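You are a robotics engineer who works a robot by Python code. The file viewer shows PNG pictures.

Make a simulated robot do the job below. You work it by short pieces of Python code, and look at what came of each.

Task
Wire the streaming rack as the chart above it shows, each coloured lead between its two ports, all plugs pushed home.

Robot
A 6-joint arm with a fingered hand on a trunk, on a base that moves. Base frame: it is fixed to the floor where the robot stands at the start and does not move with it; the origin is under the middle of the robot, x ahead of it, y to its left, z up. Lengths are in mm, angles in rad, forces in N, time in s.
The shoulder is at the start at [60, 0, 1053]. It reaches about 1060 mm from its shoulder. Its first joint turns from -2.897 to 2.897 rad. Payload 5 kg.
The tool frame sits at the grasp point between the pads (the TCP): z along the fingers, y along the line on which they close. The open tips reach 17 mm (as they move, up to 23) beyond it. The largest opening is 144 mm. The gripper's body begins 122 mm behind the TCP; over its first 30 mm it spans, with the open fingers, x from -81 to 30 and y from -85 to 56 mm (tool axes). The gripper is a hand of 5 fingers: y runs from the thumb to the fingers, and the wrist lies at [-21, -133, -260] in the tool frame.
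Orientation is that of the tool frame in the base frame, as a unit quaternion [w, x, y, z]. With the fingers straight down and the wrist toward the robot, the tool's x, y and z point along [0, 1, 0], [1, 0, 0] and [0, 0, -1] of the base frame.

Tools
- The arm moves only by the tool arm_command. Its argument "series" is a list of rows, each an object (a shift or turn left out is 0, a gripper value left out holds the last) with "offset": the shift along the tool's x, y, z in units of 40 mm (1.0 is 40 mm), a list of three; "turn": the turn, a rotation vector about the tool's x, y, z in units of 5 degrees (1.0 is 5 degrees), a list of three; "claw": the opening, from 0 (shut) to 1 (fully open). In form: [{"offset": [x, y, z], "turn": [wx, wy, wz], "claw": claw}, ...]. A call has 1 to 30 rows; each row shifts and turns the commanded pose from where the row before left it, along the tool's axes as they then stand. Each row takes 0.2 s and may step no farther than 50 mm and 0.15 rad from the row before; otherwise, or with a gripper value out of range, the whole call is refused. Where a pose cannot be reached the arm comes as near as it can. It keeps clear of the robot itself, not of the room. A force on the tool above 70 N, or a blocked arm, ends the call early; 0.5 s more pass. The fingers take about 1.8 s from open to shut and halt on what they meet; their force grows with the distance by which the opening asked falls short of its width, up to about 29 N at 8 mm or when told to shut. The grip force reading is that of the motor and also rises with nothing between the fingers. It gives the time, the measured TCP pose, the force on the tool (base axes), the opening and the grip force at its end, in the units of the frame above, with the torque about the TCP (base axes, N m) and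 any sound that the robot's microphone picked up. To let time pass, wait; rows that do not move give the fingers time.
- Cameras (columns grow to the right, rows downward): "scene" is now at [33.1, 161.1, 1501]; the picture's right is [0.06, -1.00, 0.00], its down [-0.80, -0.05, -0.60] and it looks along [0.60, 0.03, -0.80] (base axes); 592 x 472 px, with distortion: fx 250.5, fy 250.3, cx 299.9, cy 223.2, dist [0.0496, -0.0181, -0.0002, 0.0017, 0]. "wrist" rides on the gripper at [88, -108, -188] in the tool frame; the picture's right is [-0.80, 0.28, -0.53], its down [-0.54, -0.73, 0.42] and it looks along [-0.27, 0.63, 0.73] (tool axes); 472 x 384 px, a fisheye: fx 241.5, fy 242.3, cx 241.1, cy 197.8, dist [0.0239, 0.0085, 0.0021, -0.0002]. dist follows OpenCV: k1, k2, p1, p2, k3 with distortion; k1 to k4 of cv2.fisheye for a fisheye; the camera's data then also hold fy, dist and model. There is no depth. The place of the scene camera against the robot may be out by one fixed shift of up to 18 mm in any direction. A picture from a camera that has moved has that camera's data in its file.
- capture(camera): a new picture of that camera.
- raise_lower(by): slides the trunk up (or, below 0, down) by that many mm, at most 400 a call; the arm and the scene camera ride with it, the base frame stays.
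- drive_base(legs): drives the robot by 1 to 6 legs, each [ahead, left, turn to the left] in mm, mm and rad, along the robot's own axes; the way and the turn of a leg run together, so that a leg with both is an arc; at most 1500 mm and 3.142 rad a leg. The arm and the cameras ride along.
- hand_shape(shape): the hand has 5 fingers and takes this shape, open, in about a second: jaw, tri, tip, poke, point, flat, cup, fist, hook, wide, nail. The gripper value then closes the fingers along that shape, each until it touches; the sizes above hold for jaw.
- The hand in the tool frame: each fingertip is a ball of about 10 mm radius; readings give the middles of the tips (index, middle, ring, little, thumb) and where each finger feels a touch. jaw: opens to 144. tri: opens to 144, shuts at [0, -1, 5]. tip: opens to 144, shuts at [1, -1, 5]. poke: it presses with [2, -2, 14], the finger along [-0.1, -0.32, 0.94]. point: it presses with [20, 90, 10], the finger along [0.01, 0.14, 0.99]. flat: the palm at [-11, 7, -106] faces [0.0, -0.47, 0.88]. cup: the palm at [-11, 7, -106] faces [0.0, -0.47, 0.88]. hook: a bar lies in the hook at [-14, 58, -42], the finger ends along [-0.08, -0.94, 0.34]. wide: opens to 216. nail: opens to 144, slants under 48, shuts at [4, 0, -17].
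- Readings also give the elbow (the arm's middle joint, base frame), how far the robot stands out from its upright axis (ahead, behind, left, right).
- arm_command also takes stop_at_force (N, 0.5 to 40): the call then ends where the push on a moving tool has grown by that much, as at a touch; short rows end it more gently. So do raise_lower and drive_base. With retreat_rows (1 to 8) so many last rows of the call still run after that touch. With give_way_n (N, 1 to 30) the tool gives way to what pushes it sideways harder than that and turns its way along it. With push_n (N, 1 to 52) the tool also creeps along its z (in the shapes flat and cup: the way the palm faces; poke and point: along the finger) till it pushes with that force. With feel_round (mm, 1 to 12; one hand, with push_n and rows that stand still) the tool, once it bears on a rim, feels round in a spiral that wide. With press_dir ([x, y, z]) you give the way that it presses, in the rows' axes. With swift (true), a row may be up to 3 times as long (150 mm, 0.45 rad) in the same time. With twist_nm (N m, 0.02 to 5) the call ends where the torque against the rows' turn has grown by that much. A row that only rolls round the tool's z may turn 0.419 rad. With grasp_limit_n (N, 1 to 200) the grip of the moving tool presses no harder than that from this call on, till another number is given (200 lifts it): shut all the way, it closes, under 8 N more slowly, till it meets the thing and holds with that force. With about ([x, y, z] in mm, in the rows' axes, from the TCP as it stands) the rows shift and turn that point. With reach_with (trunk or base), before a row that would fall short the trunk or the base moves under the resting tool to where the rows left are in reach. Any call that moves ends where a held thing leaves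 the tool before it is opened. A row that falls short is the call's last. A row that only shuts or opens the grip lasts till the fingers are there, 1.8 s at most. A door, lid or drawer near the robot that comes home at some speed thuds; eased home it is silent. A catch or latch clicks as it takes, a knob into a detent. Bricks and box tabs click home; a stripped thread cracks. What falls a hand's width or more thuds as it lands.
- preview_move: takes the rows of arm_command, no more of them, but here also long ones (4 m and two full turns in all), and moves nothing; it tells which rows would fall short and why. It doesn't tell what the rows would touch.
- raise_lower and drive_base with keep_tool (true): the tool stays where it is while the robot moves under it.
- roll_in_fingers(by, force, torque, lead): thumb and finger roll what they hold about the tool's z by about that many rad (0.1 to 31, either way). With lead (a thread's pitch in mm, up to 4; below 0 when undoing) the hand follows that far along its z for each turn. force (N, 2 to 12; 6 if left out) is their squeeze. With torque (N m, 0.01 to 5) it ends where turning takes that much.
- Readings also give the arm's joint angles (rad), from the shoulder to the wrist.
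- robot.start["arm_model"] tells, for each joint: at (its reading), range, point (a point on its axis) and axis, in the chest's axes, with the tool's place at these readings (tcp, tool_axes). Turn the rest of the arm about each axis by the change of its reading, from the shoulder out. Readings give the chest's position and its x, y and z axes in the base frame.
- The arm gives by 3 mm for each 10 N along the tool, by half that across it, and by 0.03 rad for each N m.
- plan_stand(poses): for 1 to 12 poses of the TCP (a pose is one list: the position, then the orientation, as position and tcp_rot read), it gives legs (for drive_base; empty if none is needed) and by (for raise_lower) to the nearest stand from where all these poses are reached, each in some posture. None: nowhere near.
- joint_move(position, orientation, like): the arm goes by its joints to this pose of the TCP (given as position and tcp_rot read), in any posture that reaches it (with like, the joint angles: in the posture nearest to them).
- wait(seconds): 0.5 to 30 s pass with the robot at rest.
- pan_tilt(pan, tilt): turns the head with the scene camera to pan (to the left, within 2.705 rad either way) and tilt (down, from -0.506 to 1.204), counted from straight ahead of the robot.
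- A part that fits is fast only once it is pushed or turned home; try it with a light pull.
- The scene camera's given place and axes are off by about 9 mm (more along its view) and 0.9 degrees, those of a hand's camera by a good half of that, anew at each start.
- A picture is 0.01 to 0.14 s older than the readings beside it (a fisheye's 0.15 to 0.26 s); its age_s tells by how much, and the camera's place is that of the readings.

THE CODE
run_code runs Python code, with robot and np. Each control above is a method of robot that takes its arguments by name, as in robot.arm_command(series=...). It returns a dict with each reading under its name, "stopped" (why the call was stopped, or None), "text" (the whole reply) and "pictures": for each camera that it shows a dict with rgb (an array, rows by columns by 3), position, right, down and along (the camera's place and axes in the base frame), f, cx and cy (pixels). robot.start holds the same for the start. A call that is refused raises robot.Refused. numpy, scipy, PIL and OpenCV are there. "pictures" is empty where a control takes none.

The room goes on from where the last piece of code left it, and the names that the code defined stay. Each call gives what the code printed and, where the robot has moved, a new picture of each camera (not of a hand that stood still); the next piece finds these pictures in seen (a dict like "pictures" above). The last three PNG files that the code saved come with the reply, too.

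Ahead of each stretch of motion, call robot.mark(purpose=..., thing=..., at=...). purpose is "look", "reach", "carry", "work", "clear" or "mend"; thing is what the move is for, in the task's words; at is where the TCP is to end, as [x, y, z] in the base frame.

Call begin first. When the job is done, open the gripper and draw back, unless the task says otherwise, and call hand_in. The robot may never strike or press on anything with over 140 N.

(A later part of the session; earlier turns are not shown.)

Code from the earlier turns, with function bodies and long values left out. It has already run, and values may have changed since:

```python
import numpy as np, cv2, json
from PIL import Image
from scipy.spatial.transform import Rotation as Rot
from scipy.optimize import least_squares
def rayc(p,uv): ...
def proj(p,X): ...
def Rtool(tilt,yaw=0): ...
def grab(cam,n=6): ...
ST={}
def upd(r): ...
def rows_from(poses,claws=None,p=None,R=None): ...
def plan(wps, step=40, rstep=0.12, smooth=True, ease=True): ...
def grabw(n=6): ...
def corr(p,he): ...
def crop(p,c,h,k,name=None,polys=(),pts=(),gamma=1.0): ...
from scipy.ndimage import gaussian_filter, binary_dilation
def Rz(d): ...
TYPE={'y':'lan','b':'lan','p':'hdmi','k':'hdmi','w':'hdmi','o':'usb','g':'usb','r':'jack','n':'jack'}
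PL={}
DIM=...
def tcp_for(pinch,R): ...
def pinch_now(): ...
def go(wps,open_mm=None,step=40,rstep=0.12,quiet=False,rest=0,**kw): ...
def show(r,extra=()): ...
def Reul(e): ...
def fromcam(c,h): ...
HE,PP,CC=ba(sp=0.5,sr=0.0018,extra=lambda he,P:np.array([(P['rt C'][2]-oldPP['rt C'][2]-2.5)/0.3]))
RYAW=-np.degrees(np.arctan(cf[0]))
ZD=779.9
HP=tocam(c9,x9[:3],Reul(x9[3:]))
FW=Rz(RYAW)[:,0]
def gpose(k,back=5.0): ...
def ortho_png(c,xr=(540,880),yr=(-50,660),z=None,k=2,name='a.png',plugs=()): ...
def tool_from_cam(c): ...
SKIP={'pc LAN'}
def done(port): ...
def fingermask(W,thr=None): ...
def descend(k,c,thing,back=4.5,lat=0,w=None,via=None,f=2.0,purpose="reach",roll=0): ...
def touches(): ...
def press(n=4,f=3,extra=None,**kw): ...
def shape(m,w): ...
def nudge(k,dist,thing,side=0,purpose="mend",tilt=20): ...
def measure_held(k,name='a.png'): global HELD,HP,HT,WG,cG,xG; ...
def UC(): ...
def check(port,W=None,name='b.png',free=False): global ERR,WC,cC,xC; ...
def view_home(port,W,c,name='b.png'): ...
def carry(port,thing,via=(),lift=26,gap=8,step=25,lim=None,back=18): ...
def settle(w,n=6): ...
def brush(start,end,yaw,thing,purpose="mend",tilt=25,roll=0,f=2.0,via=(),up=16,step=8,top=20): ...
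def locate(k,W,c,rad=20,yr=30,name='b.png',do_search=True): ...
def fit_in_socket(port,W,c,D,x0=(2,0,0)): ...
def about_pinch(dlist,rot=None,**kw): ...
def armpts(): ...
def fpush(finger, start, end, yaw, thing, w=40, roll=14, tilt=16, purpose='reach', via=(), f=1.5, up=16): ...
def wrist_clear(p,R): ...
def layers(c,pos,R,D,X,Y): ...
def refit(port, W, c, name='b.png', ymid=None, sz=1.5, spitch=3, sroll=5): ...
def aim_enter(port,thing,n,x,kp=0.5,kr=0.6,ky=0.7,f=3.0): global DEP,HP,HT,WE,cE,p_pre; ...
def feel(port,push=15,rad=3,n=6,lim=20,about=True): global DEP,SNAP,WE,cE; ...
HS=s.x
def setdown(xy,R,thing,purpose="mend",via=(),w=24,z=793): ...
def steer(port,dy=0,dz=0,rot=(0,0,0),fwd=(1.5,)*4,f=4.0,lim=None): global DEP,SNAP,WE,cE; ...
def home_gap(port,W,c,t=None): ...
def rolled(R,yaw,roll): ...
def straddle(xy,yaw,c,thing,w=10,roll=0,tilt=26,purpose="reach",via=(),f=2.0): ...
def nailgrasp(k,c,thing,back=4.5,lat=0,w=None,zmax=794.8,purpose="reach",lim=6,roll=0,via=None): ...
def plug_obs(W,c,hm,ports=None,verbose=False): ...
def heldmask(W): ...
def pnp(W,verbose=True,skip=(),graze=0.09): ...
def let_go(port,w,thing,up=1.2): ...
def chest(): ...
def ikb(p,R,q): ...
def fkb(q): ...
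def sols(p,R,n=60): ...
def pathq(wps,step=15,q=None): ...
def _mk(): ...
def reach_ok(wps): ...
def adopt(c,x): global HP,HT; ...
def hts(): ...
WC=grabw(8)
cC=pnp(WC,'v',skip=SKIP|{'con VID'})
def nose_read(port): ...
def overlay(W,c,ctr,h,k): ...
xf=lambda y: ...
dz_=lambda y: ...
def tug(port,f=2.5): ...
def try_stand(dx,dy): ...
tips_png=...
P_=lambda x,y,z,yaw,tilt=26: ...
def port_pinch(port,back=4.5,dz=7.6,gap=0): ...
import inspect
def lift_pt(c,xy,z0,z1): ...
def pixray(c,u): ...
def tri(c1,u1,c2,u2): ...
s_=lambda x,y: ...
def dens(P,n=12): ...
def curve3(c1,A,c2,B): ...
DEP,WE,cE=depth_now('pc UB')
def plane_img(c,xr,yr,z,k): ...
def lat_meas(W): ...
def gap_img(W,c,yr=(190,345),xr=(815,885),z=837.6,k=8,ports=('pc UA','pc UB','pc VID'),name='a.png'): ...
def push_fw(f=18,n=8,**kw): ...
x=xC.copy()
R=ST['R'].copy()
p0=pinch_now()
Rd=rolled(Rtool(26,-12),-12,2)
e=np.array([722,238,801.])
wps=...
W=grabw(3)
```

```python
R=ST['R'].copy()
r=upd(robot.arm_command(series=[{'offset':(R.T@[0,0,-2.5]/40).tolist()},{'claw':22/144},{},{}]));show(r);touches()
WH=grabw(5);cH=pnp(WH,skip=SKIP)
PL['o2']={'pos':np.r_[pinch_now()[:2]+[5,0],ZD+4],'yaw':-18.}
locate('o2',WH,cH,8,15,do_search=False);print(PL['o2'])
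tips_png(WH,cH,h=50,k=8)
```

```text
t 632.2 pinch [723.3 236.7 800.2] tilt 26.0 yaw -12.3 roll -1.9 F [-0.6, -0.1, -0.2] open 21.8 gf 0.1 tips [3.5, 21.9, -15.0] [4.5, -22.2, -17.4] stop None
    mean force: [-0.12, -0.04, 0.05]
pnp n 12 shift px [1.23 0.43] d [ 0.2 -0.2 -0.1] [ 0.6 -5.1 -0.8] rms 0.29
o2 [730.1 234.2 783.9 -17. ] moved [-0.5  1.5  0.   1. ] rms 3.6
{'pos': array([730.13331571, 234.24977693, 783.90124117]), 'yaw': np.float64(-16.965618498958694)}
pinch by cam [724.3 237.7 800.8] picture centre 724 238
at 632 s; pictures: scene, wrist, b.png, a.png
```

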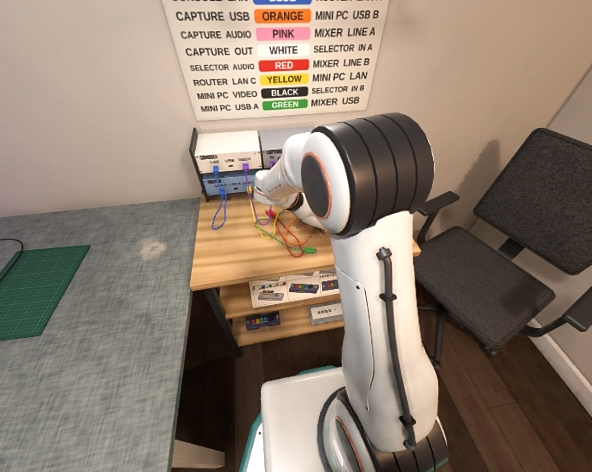

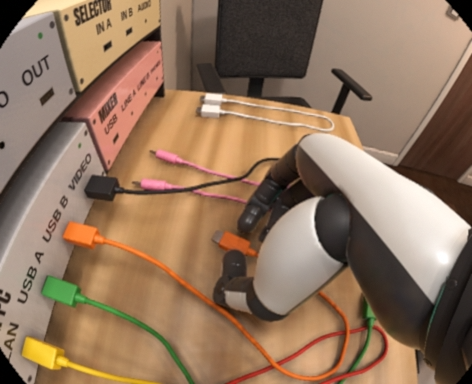

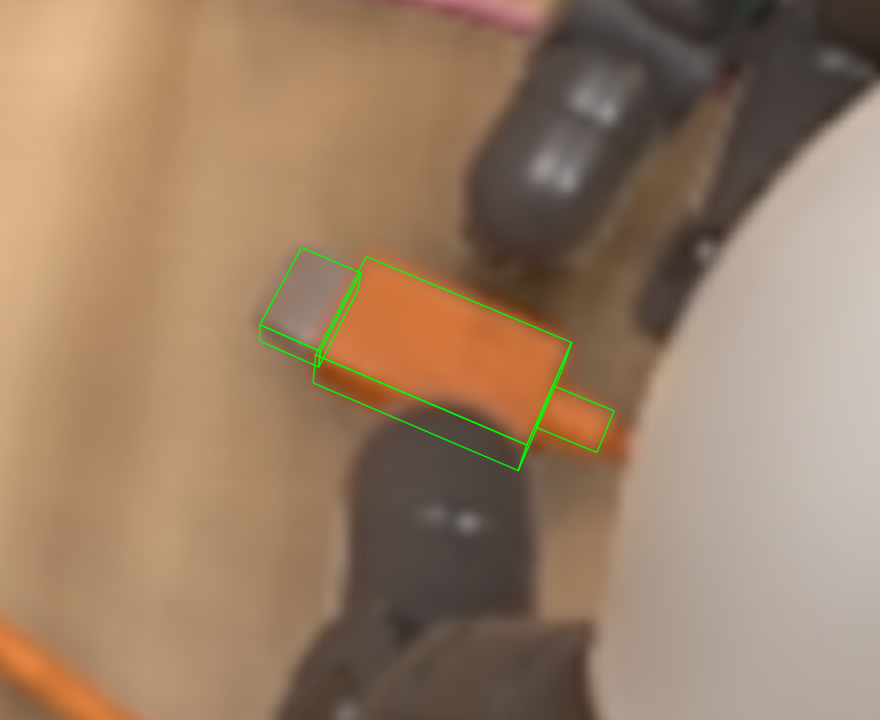

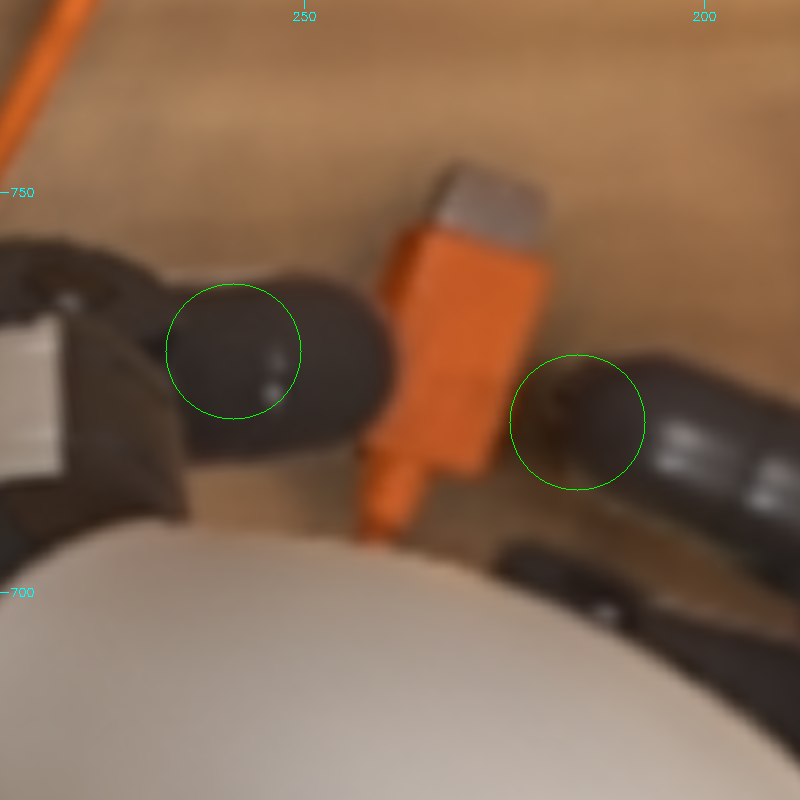

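```python
def regrip(k,c,thing,back=4.5,roll=1.5,dyaw=-3,lim=6,purpose="mend"):
    g,_=gpose(k,back);yw=PL[k]['yaw']+dyaw;R=rolled(Rtool(26,yw),yw,roll)
    ST['p'],ST['R']=tool_from_cam(c);z0=pinch_now()[2]
    robot.mark(purpose=purpose,thing=thing,at=tcp_for(g,R).round().tolist())
    zs=[z for z in (z0-1.5,797,794.5,792.5,790.5,788.5,786.5) if z<z0]
    poses=plan([(tcp_for(np.r_[g[:2],zs[0]],R),R)],10,.1)+[(tcp_for(np.r_[g[:2],z],R),R) for z in zs[1:]]
    r=upd(robot.arm_command(series=rows_from(poses),stop_at_force=2.8));show(r);touches()
    r=press(6,f=3.5,extra={'claw':0.0},grasp_limit_n=lim);touches();measure_held(k,name='c.png');print(hts())
regrip('o2',cH,"orange lead's second plug",back=4.2,roll=1.5)
```

```text
t 634.1 pinch [723.5 234.9 793.5] tilt 26.0 yaw -20.0 roll -1.3 F [0.3, -0.1, 1.3] open 21.9 gf 0.0 tips [2.4, 21.9, -16.2] [4.5, -22.2, -17.4] stop stopped in row 7: the force on the tool changed by as much as was asked; the commanded pose now lies on the row's line, as far along as the tool got
    touch: [[-2.5, 14.3, -7.2], -, -, -, -]
    stopped in row 7: the force on the tool changed by as much as was asked; the commanded pose now lies on the row's line, as far along as the tool got
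   index [718.1 221.6 781.6]
t 636.7 pinch [725.  236.3 791.1] tilt 26.0 yaw -20.0 roll -1.3 F [0.5, -1.5, 1.9] open 11.3 gf 6.1 tips [3.7, 15.3, -15.7] [2.8, -17.4, -18.1] stop None
    mean force: [0.03, -1.05, 3.58]
    torque: [0.0, 0.05, 0.01]
    touch: [[2.4, 10.0, -12.4], -, -, -, [2.0, -9.3, -15.2]]
   index [723.  226.2 786.2]
   thumb [728.1 244.8 789. ]
pnp n 10 shift px [0.6 0.2] d [ 0.6 -0.3 -0.4] [-1.1 -3.1 -1.7] rms 0.11
held [729.4 234.  783.9 -15.8  -0.   -0. ] rms 3.6 in tool [ 3.6 -0.1 -8. ] yaw vs hand 3.9
[np.float64(12.2), np.float64(14.5)]
at 637 s; pictures: scene, wrist, c.png
```

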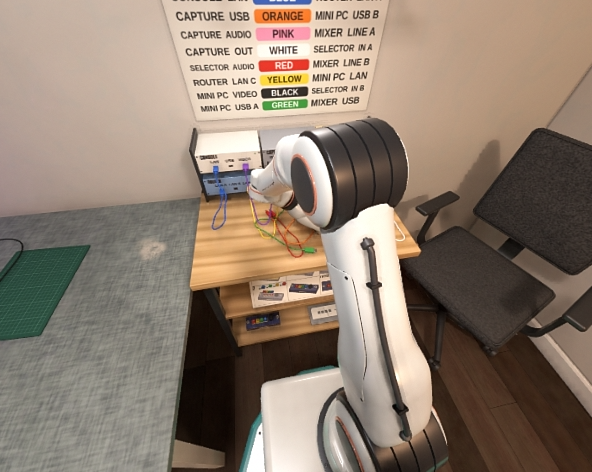

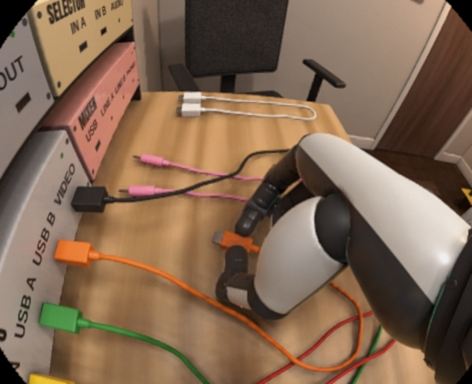

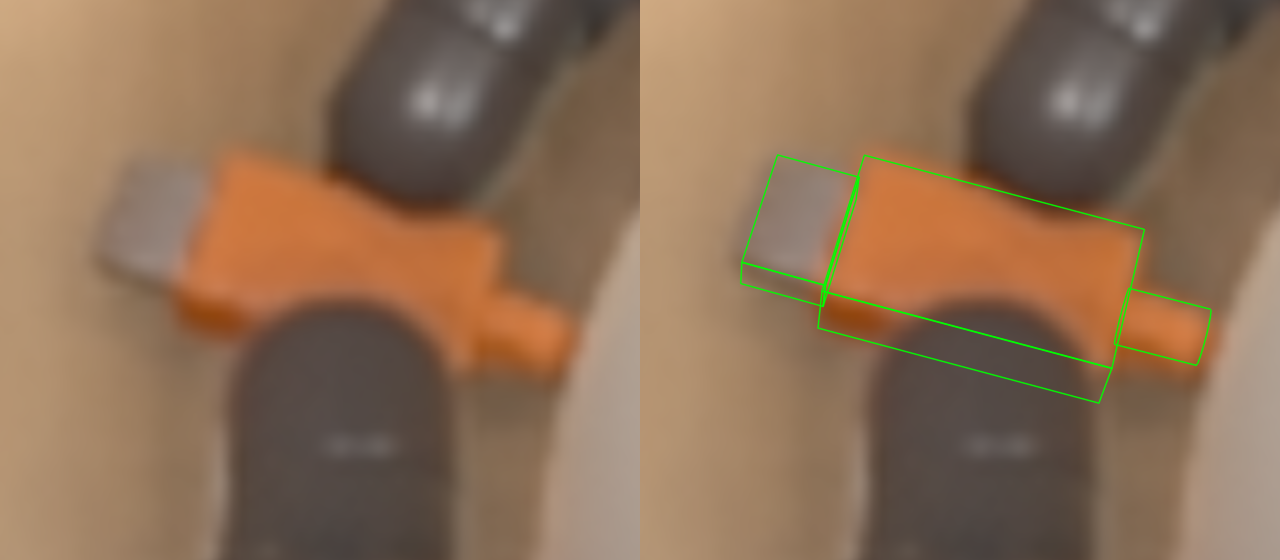

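```python
carry('cap USB',"orange lead's plug to CAPTURE USB",via=[P_(735,262,885,-14),P_(775,305,950,-5)],lift=30,gap=18,lim=6.5,back=16,step=26);print(hts(),nose_read('cap USB').round(1));touches()
```

```text
ik err 0.0 margins [2.55 1.59 0.74 1.61 1.43 0.56] end [-0.3   0.47  0.    1.45 -1.21  1.41  1.98]
t 639.6 pinch [826.  318.6 933.9] tilt 25.8 yaw -2.6 roll -1.5 F [0.0, 0.2, -0.2] open 11.0 gf 6.6 tips [3.7, 15.3, -15.7] [2.8, -17.4, -18.1] stop None
    mean force: [0.11, -0.24, -0.12]
    touch: [[3.4, 7.0, -14.2], -, -, -, [2.0, -8.6, -15.4]]
pnp n 11 shift px [0.9  0.72] d [-0.8 -0.7  0.5] [ 0.9  0.  -0.9] rms 0.42
nose rigid [-17.3  -2.   -1.6] [ 0.2 -0.2  0.2]  refit [-16.7  -1.5  -1.5] [ 1.2 -0.   0.1] rms 5.0
[np.float64(14.3), np.float64(14.7)] [-18.2  -1.4  -2.2]
   index [827.4 311.3 931.1]
   thumb [826.3 326.9 932. ]
at 640 s; pictures: scene, wrist, b.png
```

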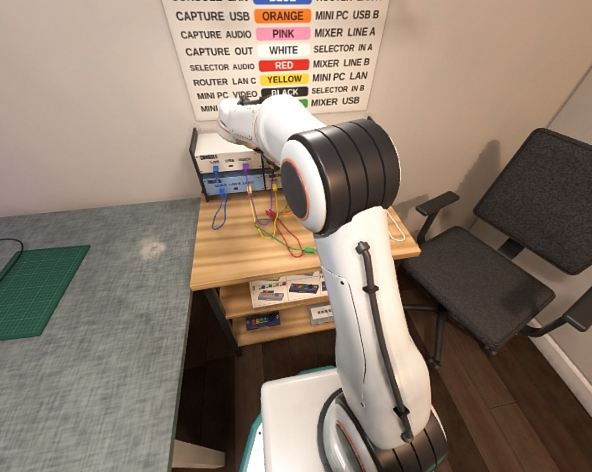

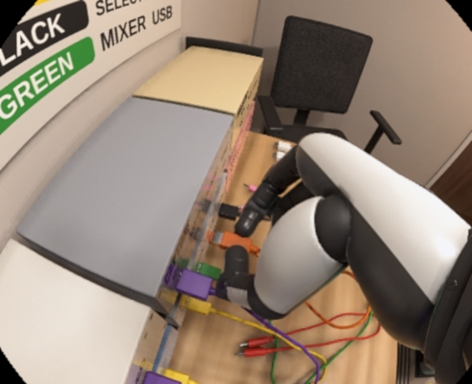

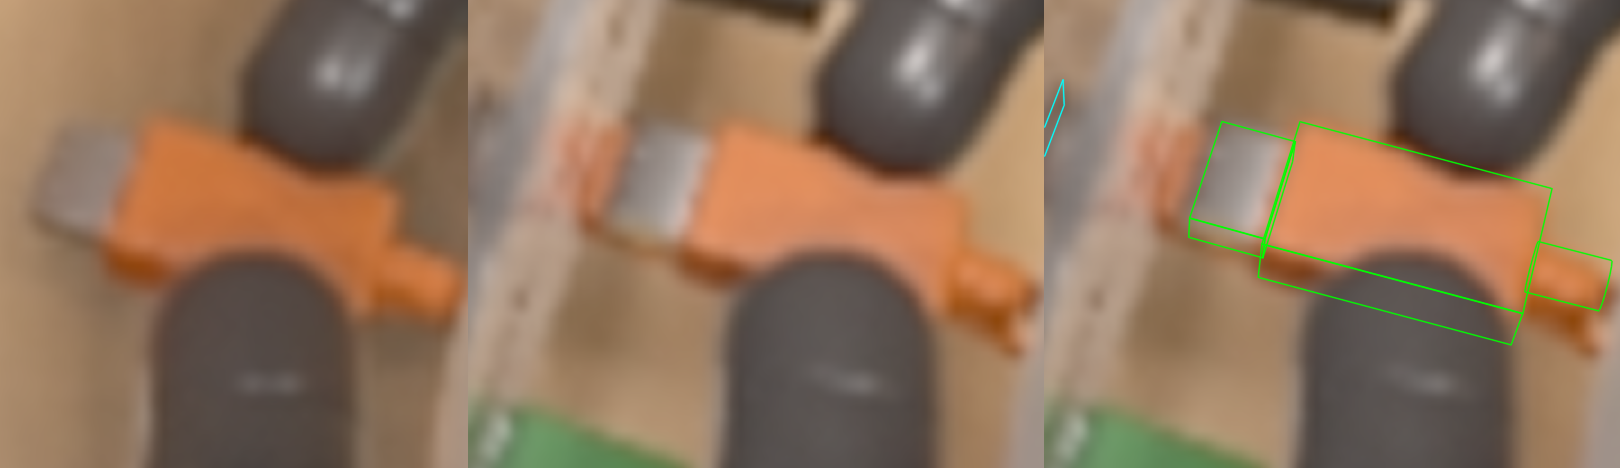

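```python
adopt(cC,xC)
robot.mark(purpose="work",thing="orange plug into CAPTURE USB",at=(ST['p']+FW*25).round().tolist())
steer('cap USB',dy=1.4,dz=1.4,rot=(-0.7,-2.5,1.5),fwd=(2,4,4,2,1,.01,.01,.01),f=4);print(nose_read('cap USB').round(1),hts());touches()
_=pnp(WE,'v',skip=SKIP|{'cap USB'})
```

```text
t 641.5 pinch [839.3 320.3 938.3] tilt 23.6 yaw -3.6 roll -3.1 F [0.5, 0.3, 0.4] open 11.1 gf 6.6 tips [3.7, 15.3, -15.7] [2.8, -17.4, -18.1] stop None
    mean force: [-0.35, -0.59, 0.28]
    torque: [-0.03, -0.01, -0.01]
    touch: [[2.4, 7.3, -14.0], -, -, -, [2.2, -12.0, -15.0]]
nose [-4.4  0.4  1.7] snap False
[-4.6  0.5  1.4] [np.float64(13.6), np.float64(14.4)]
   index [839.6 312.9 934.7]
   thumb [840.2 332.1 936.6]
   pc LAN [-0.79  1.71] rms 9.1
   pc VID [1.01 0.39] rms 5.3
[('s con TR', [2.6, 0.8], np.float64(0.12)), ('led con', [0.7, 2.1], np.float64(0.12)), ('pc LAN', [-0.8, 1.7], None), ('pc VID', [1.0, 0.4], None)]
pnp: too few
at 642 s; pictures: scene, wrist, b.png
```

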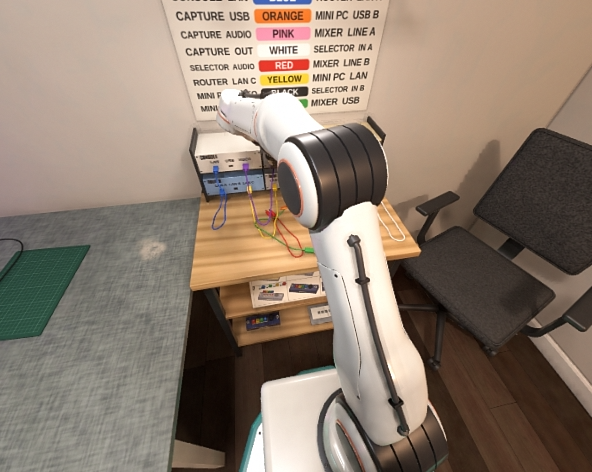

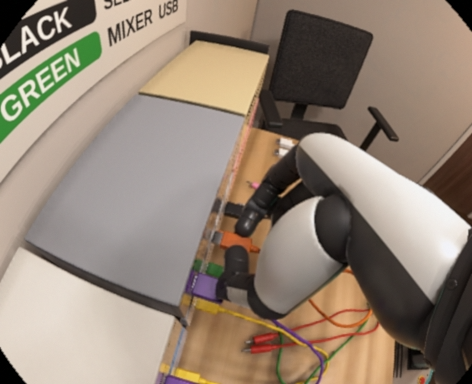

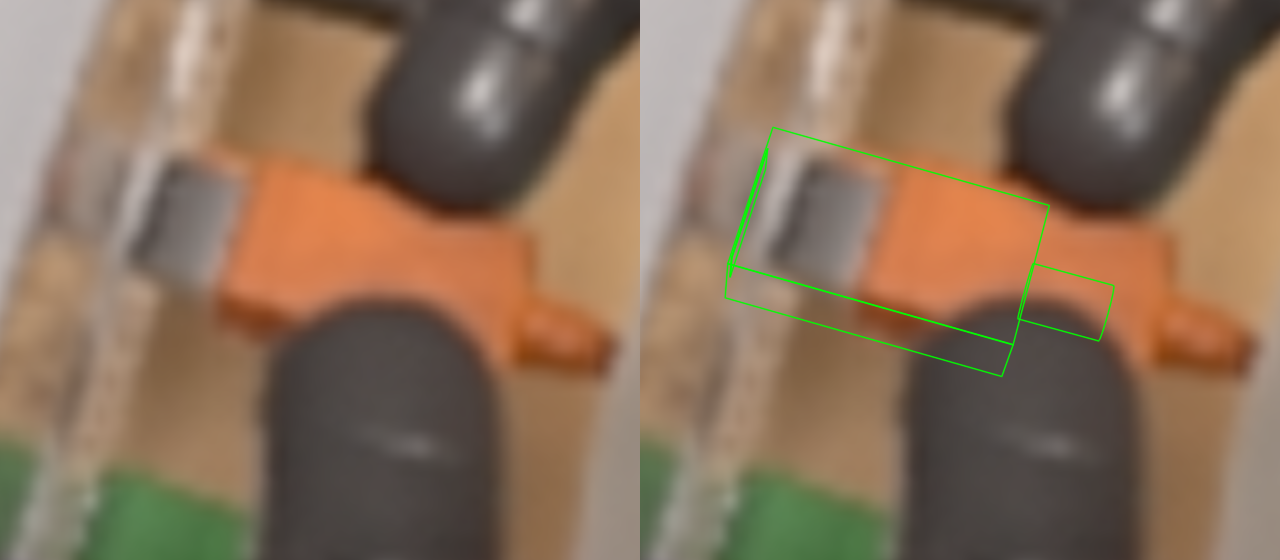

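```python
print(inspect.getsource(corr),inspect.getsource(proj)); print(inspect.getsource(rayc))
from scipy.ndimage import gaussian_filter, map_coordinates, binary_erosion
def all_rays(c):
    vv,uu=np.mgrid[0:384,0:472];x=(uu-241.1)/241.5;y=(vv-197.8)/242.3;rd=np.hypot(x,y);th=rd.copy();k=[0.0239,0.0085,0.0021,-0.0002]
    for i in range(6): th=rd/(1+k[0]*th**2+k[1]*th**4+k[2]*th**6+k[3]*th**8)
    s=np.sin(th)/np.maximum(rd,1e-9);d=np.stack([x*s,y*s,np.cos(th)],-1)
    return d@np.array([c['right'],c['down'],c['along']]),rd
def scene_pts(W,c):
    d,rd=all_rays(c);o=np.array(c['position']);hm=binary_dilation(heldmask(W),iterations=8)
    xf=lambda y:869.6-(y-368)*np.tan(np.radians(RYAW))
    X=np.full(d.shape,np.nan);kind=np.zeros(d.shape[:2],int)
    with np.errstate(all='ignore'):
        T=o+d*((976-o[2])/d[...,2])[...,None];top=(d[...,2]<0)&(T[...,0]>xf(T[...,1])-1)&(T[...,0]<xf(T[...,1])+135)&(T[...,1]>5)&(T[...,1]<600)
        K=o+d*((781-o[2])/d[...,2])[...,None];dk=(d[...,2]<0)&(K[...,0]>540)&(K[...,0]<770)&(K[...,1]>-45)&(K[...,1]<635)
        F=o+d*1100;far=(d[...,1]<-.75)&(~top)&(K[...,1]<-120)|(d[...,1]<-.75)&(d[...,2]>0)
    for m,P,k_ in ((far,F,3),(dk,K,2),(top,T,1)): X[m]=P[m];kind[m]=k_
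    kind[hm|(rd>1.08)]=0;kind[:4]=0;kind[-4:]=0;kind[:,:4]=0;kind[:,-4:]=0
    return X,kind
def align(WA,cA,WB,cB0,verbose=True):
    gA=gaussian_filter(WA['rgb'].astype(float).mean(2),.8);gB=gaussian_filter(WB['rgb'].astype(float).mean(2),.8)
    gA=gA-gaussian_filter(gA,5);gB=gB-gaussian_filter(gB,5)
    X,kind=scene_pts(WA,cA);gm=np.hypot(*np.gradient(gA));sel=[]
    for k_,n in ((1,1200),(2,1000),(3,600)):
        i=np.flatnonzero((kind==k_)&(gm>1.5));sel.append(i[np.argsort(-gm.ravel()[i])[:n]])
    i=np.concatenate(sel);P=X.reshape(-1,3)[i];I=gA.ravel()[i];gi=gm.ravel()[i]
    def cam(x):
        Q=Rot.from_rotvec(x[3:6]).as_matrix();c=dict(cB0);c['position']=np.array(cB0['position'])+x[:3]
        for k_ in ('right','down','along'): c[k_]=Q@np.array(cB0[k_])
        return c
    def res(x):
        u=proj(cam(x),P);return np.r_[(map_coordinates(gB,[u[:,1],u[:,0]],order=1,mode='nearest')-I*(1+x[6]))/(0.5*gi+1),x[:3]/3,x[3:6]/.01]
    x=np.zeros(7)
    for fs in (2,.5): x=least_squares(res,x,loss='cauchy',f_scale=fs,x_scale=[1,1,1,.003,.003,.003,.1],diff_step=None,jac='3-point').x
    if verbose: print('align n',[len(s) for s in sel],'d',x[:3].round(2),(x[3:6]*1e3).round(1),'med res',np.median(abs(res(x))).round(2))
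    return cam(x)
def nose_cam(c,port):
    D=DIM[TYPE[HELD[0]]];pp,Rp=fromcam(c,HP);return Rz(RYAW).T@(pp+Rp[:,0]*(D['L']/2+D['l'])-PP[port])
cB=align(WC,cC,WE,corr(WE,HE));print(nose_cam(cC,'cap USB').round(2),nose_cam(cB,'cap USB').round(2),nose_cam(corr(WE,HE),'cap USB').round(2),nose_cam(corr(WC,HE),'cap USB').round(2))
X,kind=scene_pts(WC,cC);im=WC['rgb'].astype(np.uint8).copy();im[kind==1,0]=255;im[kind==2,1]=255;im[kind==3,2]=255;Image.fromarray(im).save('a.png')
```

```text
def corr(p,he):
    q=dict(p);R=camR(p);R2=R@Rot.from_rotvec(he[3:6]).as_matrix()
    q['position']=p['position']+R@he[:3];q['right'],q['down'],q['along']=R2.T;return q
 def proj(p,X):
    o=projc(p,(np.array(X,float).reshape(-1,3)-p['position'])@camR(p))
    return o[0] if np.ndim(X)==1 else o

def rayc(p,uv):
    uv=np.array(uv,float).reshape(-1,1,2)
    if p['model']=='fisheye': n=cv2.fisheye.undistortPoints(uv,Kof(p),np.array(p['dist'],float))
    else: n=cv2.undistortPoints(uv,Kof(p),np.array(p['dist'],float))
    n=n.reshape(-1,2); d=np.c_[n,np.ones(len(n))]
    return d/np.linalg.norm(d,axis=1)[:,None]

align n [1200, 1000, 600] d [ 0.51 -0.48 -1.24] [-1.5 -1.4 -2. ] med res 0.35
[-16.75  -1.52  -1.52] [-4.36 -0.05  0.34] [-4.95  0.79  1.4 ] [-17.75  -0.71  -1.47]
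at 642 s; pictures: a.png
```

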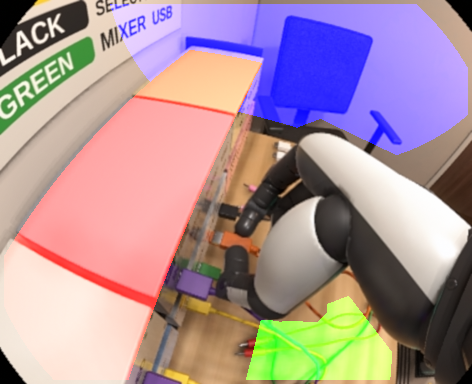

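```python
WB,cB0=WE,cB
steer('cap USB',dy=-0.3,dz=-0.7,fwd=(0.5,)+(1.4,)*7,f=3.6,lim=7.5);print(nose_read('cap USB').round(1),hts());touches()
cB=align(WB,cB0,WE,corr(WE,HE));print(nose_cam(cB,'cap USB').round(2))
```

```text
t 643.4 pinch [846.3 320.2 936.6] tilt 23.6 yaw -3.7 roll -3.0 F [-2.5, -0.2, 0.0] open 10.9 gf 7.2 tips [4.8, 14.8, -16.1] [3.3, -16.2, -17.5] stop stopped in row 7: the force on the tool changed by as much as was asked; the commanded pose now lies on the row's line, as far along as the tool got
    torque: [0.01, -0.02, -0.01]
    touch: [[2.8, 7.3, -14.3], -, -, -, [1.7, -9.9, -14.2]]
    stopped in row 7: the force on the tool changed by as much as was asked; the commanded pose now lies on the row's line, as far along as the tool got
nose [3.2 1.3 0.4] snap False
[ 2.4  0.1 -0.4] [np.float64(14.1), np.float64(13.5)]
   index [846.8 312.7 933.4]
   thumb [847.  329.9 933.8]
align n [1200, 1000, 600] d [-1.14 -1.17 -0.45] [-1.8 -1.8 -0.7] med res 0.26
[ 1.81  0.08 -0.17]
at 643 s; pictures: scene, wrist, b.png
```

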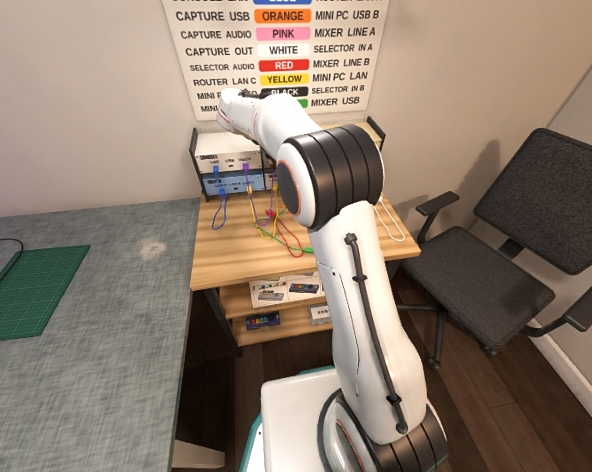

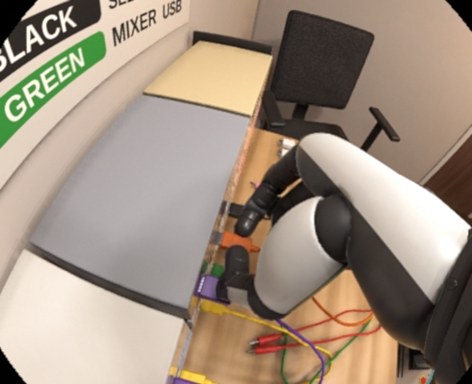

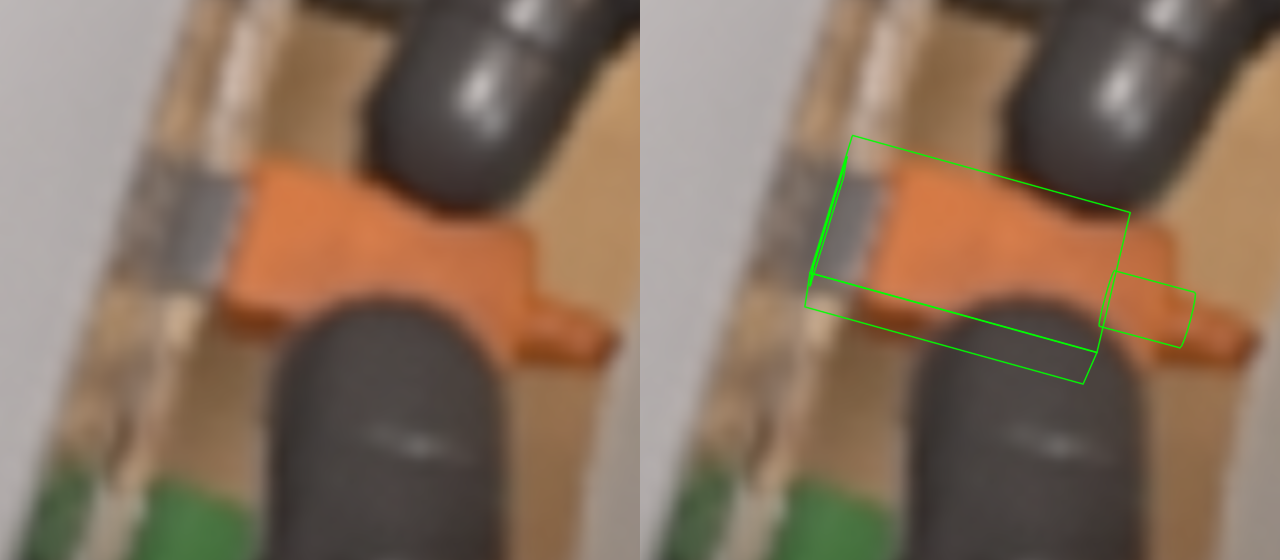

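```python
steer('cap USB',fwd=(1,)+(1.8,)*7,f=16,lim=20);print(nose_read('cap USB').round(1),hts());touches()
```

```text
t 645.3 pinch [855.3 319.8 937.3] tilt 23.6 yaw -3.8 roll -3.1 F [-14.7, -2.8, 2.5] open 9.4 gf 20.2 tips [5.8, 15.5, -16.0] [2.2, -16.3, -18.5] stop None
    torque: [0.02, -0.12, -0.05]
    touch: [[2.2, 8.4, -12.2], -, -, -, [0.4, -9.4, -13.9]]
    heard: snap
nose [11.3  1.1  2.8] snap True
[11.3 -0.4  0.4] [np.float64(11.9), np.float64(12.7)]
   index [856.  311.4 931.9]
   thumb [854.9 329.2 933.7]
at 645 s; pictures: scene, wrist, b.png
```

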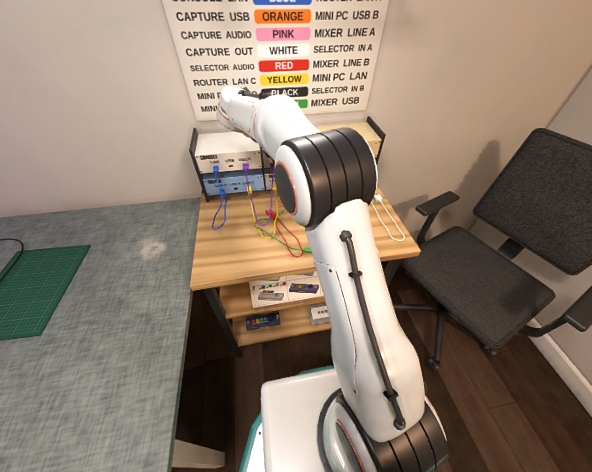

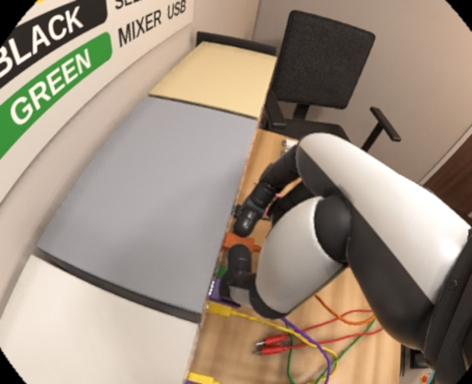

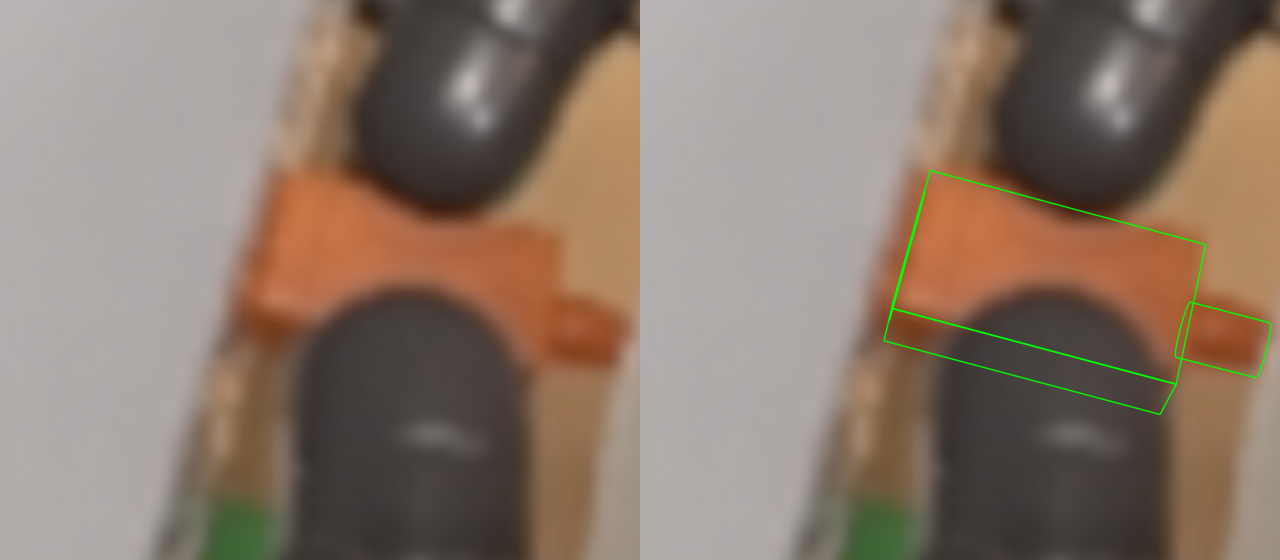

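```python
def release(port,w,thing,back=None):
    done(port);R=ST['R'].copy();F=max(-np.array(ST['r']['contact_force'])@FW,0);b=max(F-3,0)/2.3 if back is None else back
    robot.mark(purpose="clear",thing=thing,at=(ST['p']+[-25,0,25]).round().tolist())
    rows=[{'offset':(R.T@(-FW*b/2)/40).tolist()}]*2+[{'claw':w/144,'offset':(R.T@[0,0,1.5]/40).tolist()},{},{},{}]
    r=upd(robot.arm_command(series=rows));show(r)
    p0=pinch_now();return [(tcp_for(p0+[0,0,9],R),R),(tcp_for(p0+[-5,0,19],R),R)]
wps=release('cap USB',22,"orange plug in CAPTURE USB")
go(wps+[P_(805,305,965,0)],step=12,rest=2,grasp_limit_n=10)
W=grabw(6);c=pnp(W,skip=SKIP);print([(p,home_gap(p,W,c)) for p in ['cap USB','cap IN']])
gap_img(W,c,yr=(290,490),z=932.5,k=7,ports=('cap IN','cap USB','con VID'));
```

```text
t 647.1 pinch [853.9 320.1 938.9] tilt 23.5 yaw -3.6 roll -3.2 F [-0.8, -1.5, 1.3] open 23.4 gf 0.0 tips [3.0, 21.7, -15.5] [4.1, -25.2, -18.0] stop None
    mean force: [-1.02, -0.81, 1.4]
    touch: [-, -, -, -, [-1.4, -38.3, -10.8]]
t 649.0 pinch [804.5 305.5 964.7] tilt 26.0 yaw 0.1 roll 0.1 F [-0.9, -0.5, 0.7] open 23.5 gf 0.0 tips [3.0, 21.7, -15.5] [2.9, -21.9, -16.6] stop None
    mean force: [-0.32, 0.06, 0.23]
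pnp n 15 shift px [0.65 0.05] d [-0.2 -0.  -0.1] [ 0.4 -2.2 -0.5] rms 0.49
[('cap USB', (-0.4, 5.3)), ('cap IN', (-0.9, 5.9))]
at 649 s; pictures: scene, wrist, a.png
```

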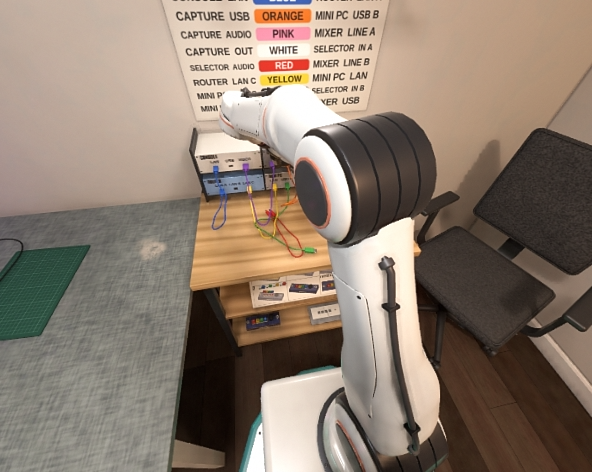

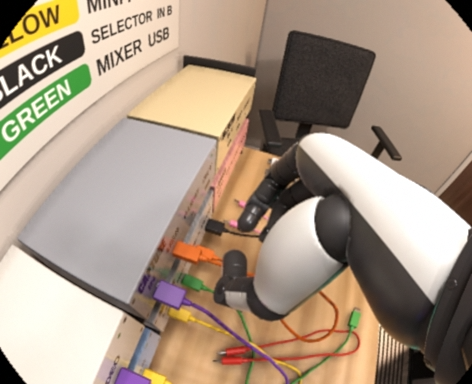

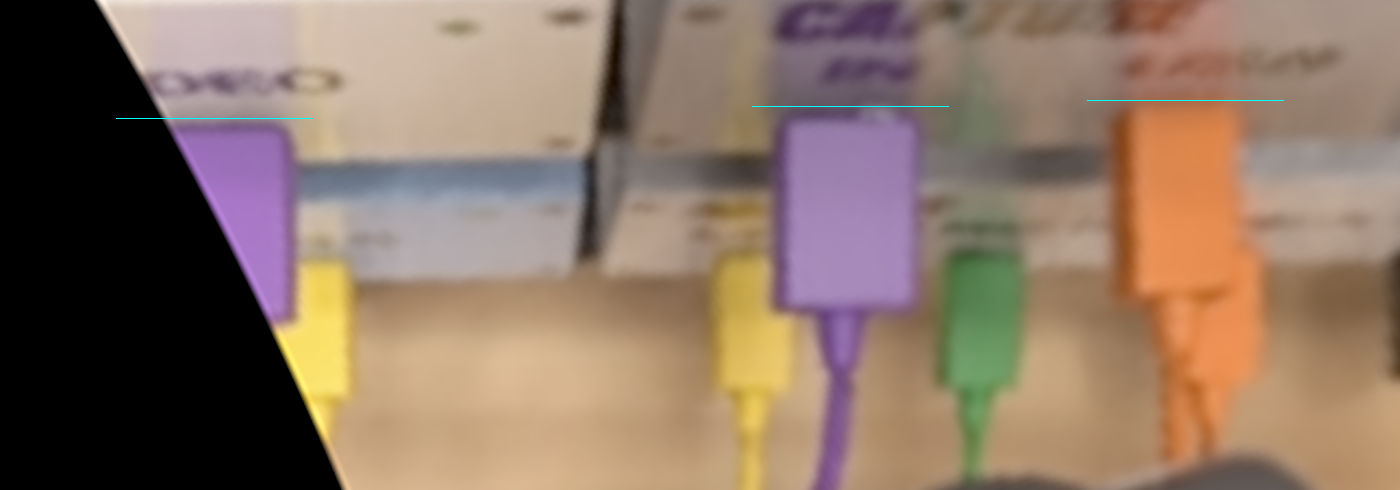

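```python
PL['n2']={'pos':np.array([828.,126,ZD+5.3]),'yaw':-13.};PL['n1']={'pos':np.array([829.,176,ZD+5.3]),'yaw':2.}
R=rolled(Rtool(26,-3),-3,5);tgt=(tcp_for([800,128,822],R),R)
wps=[P_(790,200,958,0),P_(790,135,885,-2),tgt]
assert reach_ok(wps);print([wrist_clear(*w) for w in wps])
cam_t=np.array([88,-108,-188.])
Rg=rolled(Rtool(26,-3),-3,8);print('camera at grasp',(tcp_for([823,127,791.5],Rg)+Rg@cam_t).round(), wrist_clear(tcp_for([823,127,791.5],Rg),Rg))
robot.mark(purpose="reach",thing="pink lead's plug",at=tgt[0].round().tolist())
go(wps,open_mm=18,step=30,rest=3)
WH=grabw(5);cH=pnp(WH,skip=SKIP)
locate('n2',WH,cH,10,15);print(PL['n2'],DIM['jack'])
tips_png(WH,cH,h=80,k=6)
```

```text
ik err 0.0 margins [2.62 1.61 0.79 1.65 1.53 0.83] end [ 0.05  0.45  0.    1.77 -1.15  0.86  2.17]
[282, 236, 204]
camera at grasp [829. 207. 995.] 176
t 651.9 pinch [799.  127.9 822.7] tilt 26.0 yaw -3.1 roll -4.6 F [0.1, -0.2, -0.3] open 17.7 gf 0.1 tips [4.0, 19.3, -15.0] [2.4, -19.9, -17.8] stop None
    mean force: [0.06, -0.09, -0.42]
pnp n 9 shift px [1.56 1.73] d [-0.2 -2.2 -0.7] [-4.2 -4.4  0.9] rms 0.16
search n2 score 0.65 [828. 130. -12.]
n2 [827.2 129.  785.2 -13.6] moved [-0.2  1.9  0.  -1.6] rms 2.4
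{'pos': array([827.16147231, 128.97611091, 785.2003005 ]), 'yaw': np.float64(-13.572864103685541)} {'L': 28, 'W': 10.6, 'H': 10.6, 'l': 12.5, 'w': 3.5, 'h': 3.5, 'lr': 8, 'dr': 5.5, 'round': True}
pinch by cam [800.1 128.2 822.9] picture centre 800 128
at 652 s; pictures: scene, wrist, b.png, a.png
```

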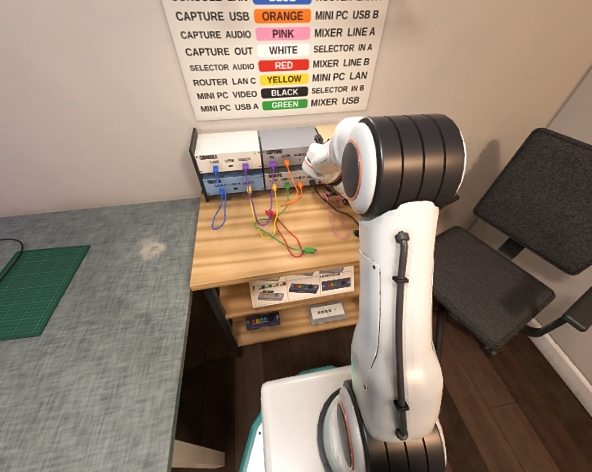

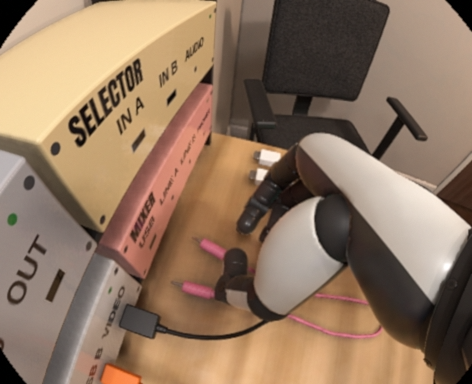

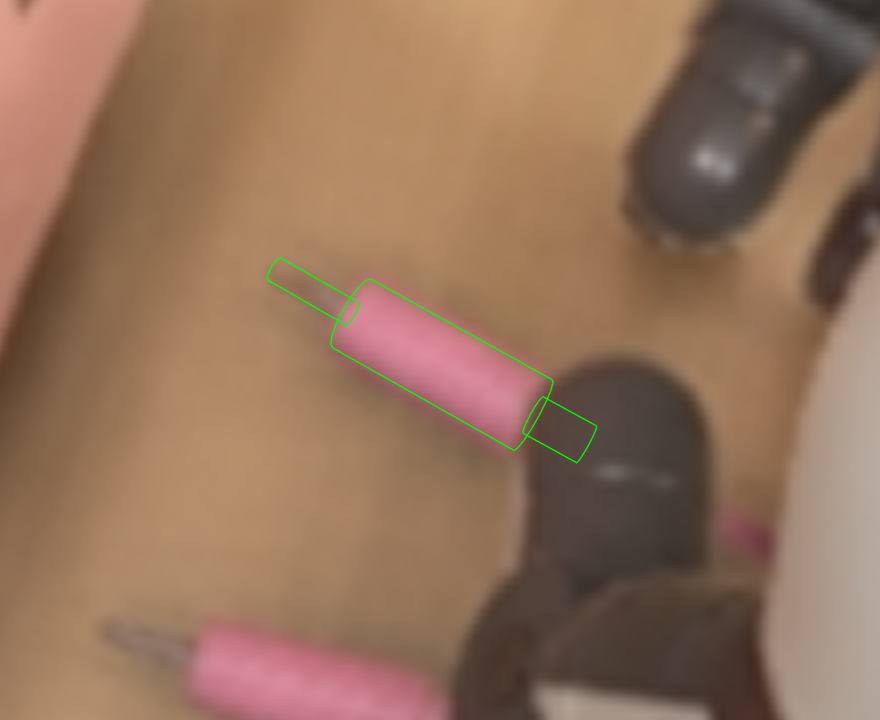

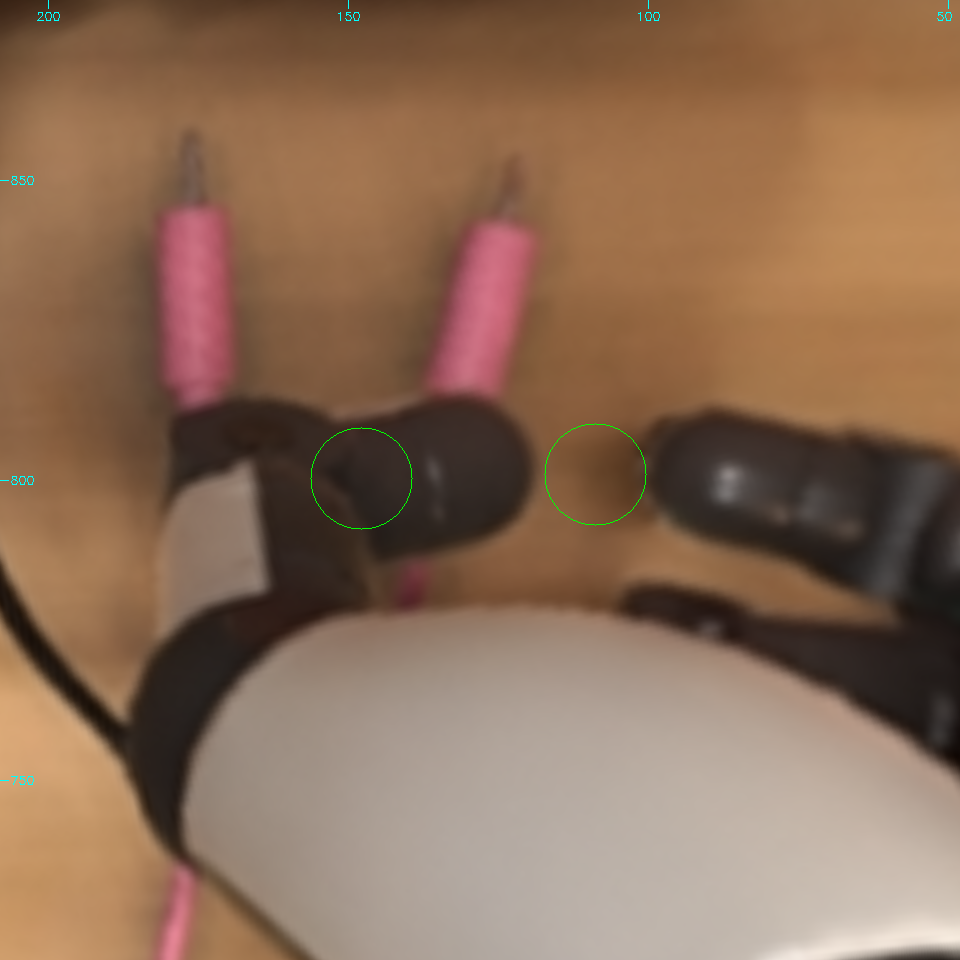

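```python
S=grab('scene',6);cS=corr(S,HS);ortho_png(cS,xr=(530,880),yr=(50,500),z=ZD+2,k=2.5,name='a.png')
ortho_png(c,xr=(530,880),yr=(50,500),z=ZD+2,k=2.5,name='b.png');ortho_png(cH,xr=(530,880),yr=(50,500),z=ZD+2,k=2.5,name='c.png');
```

```text
at 652 s; pictures: a.png, b.png, c.png
```

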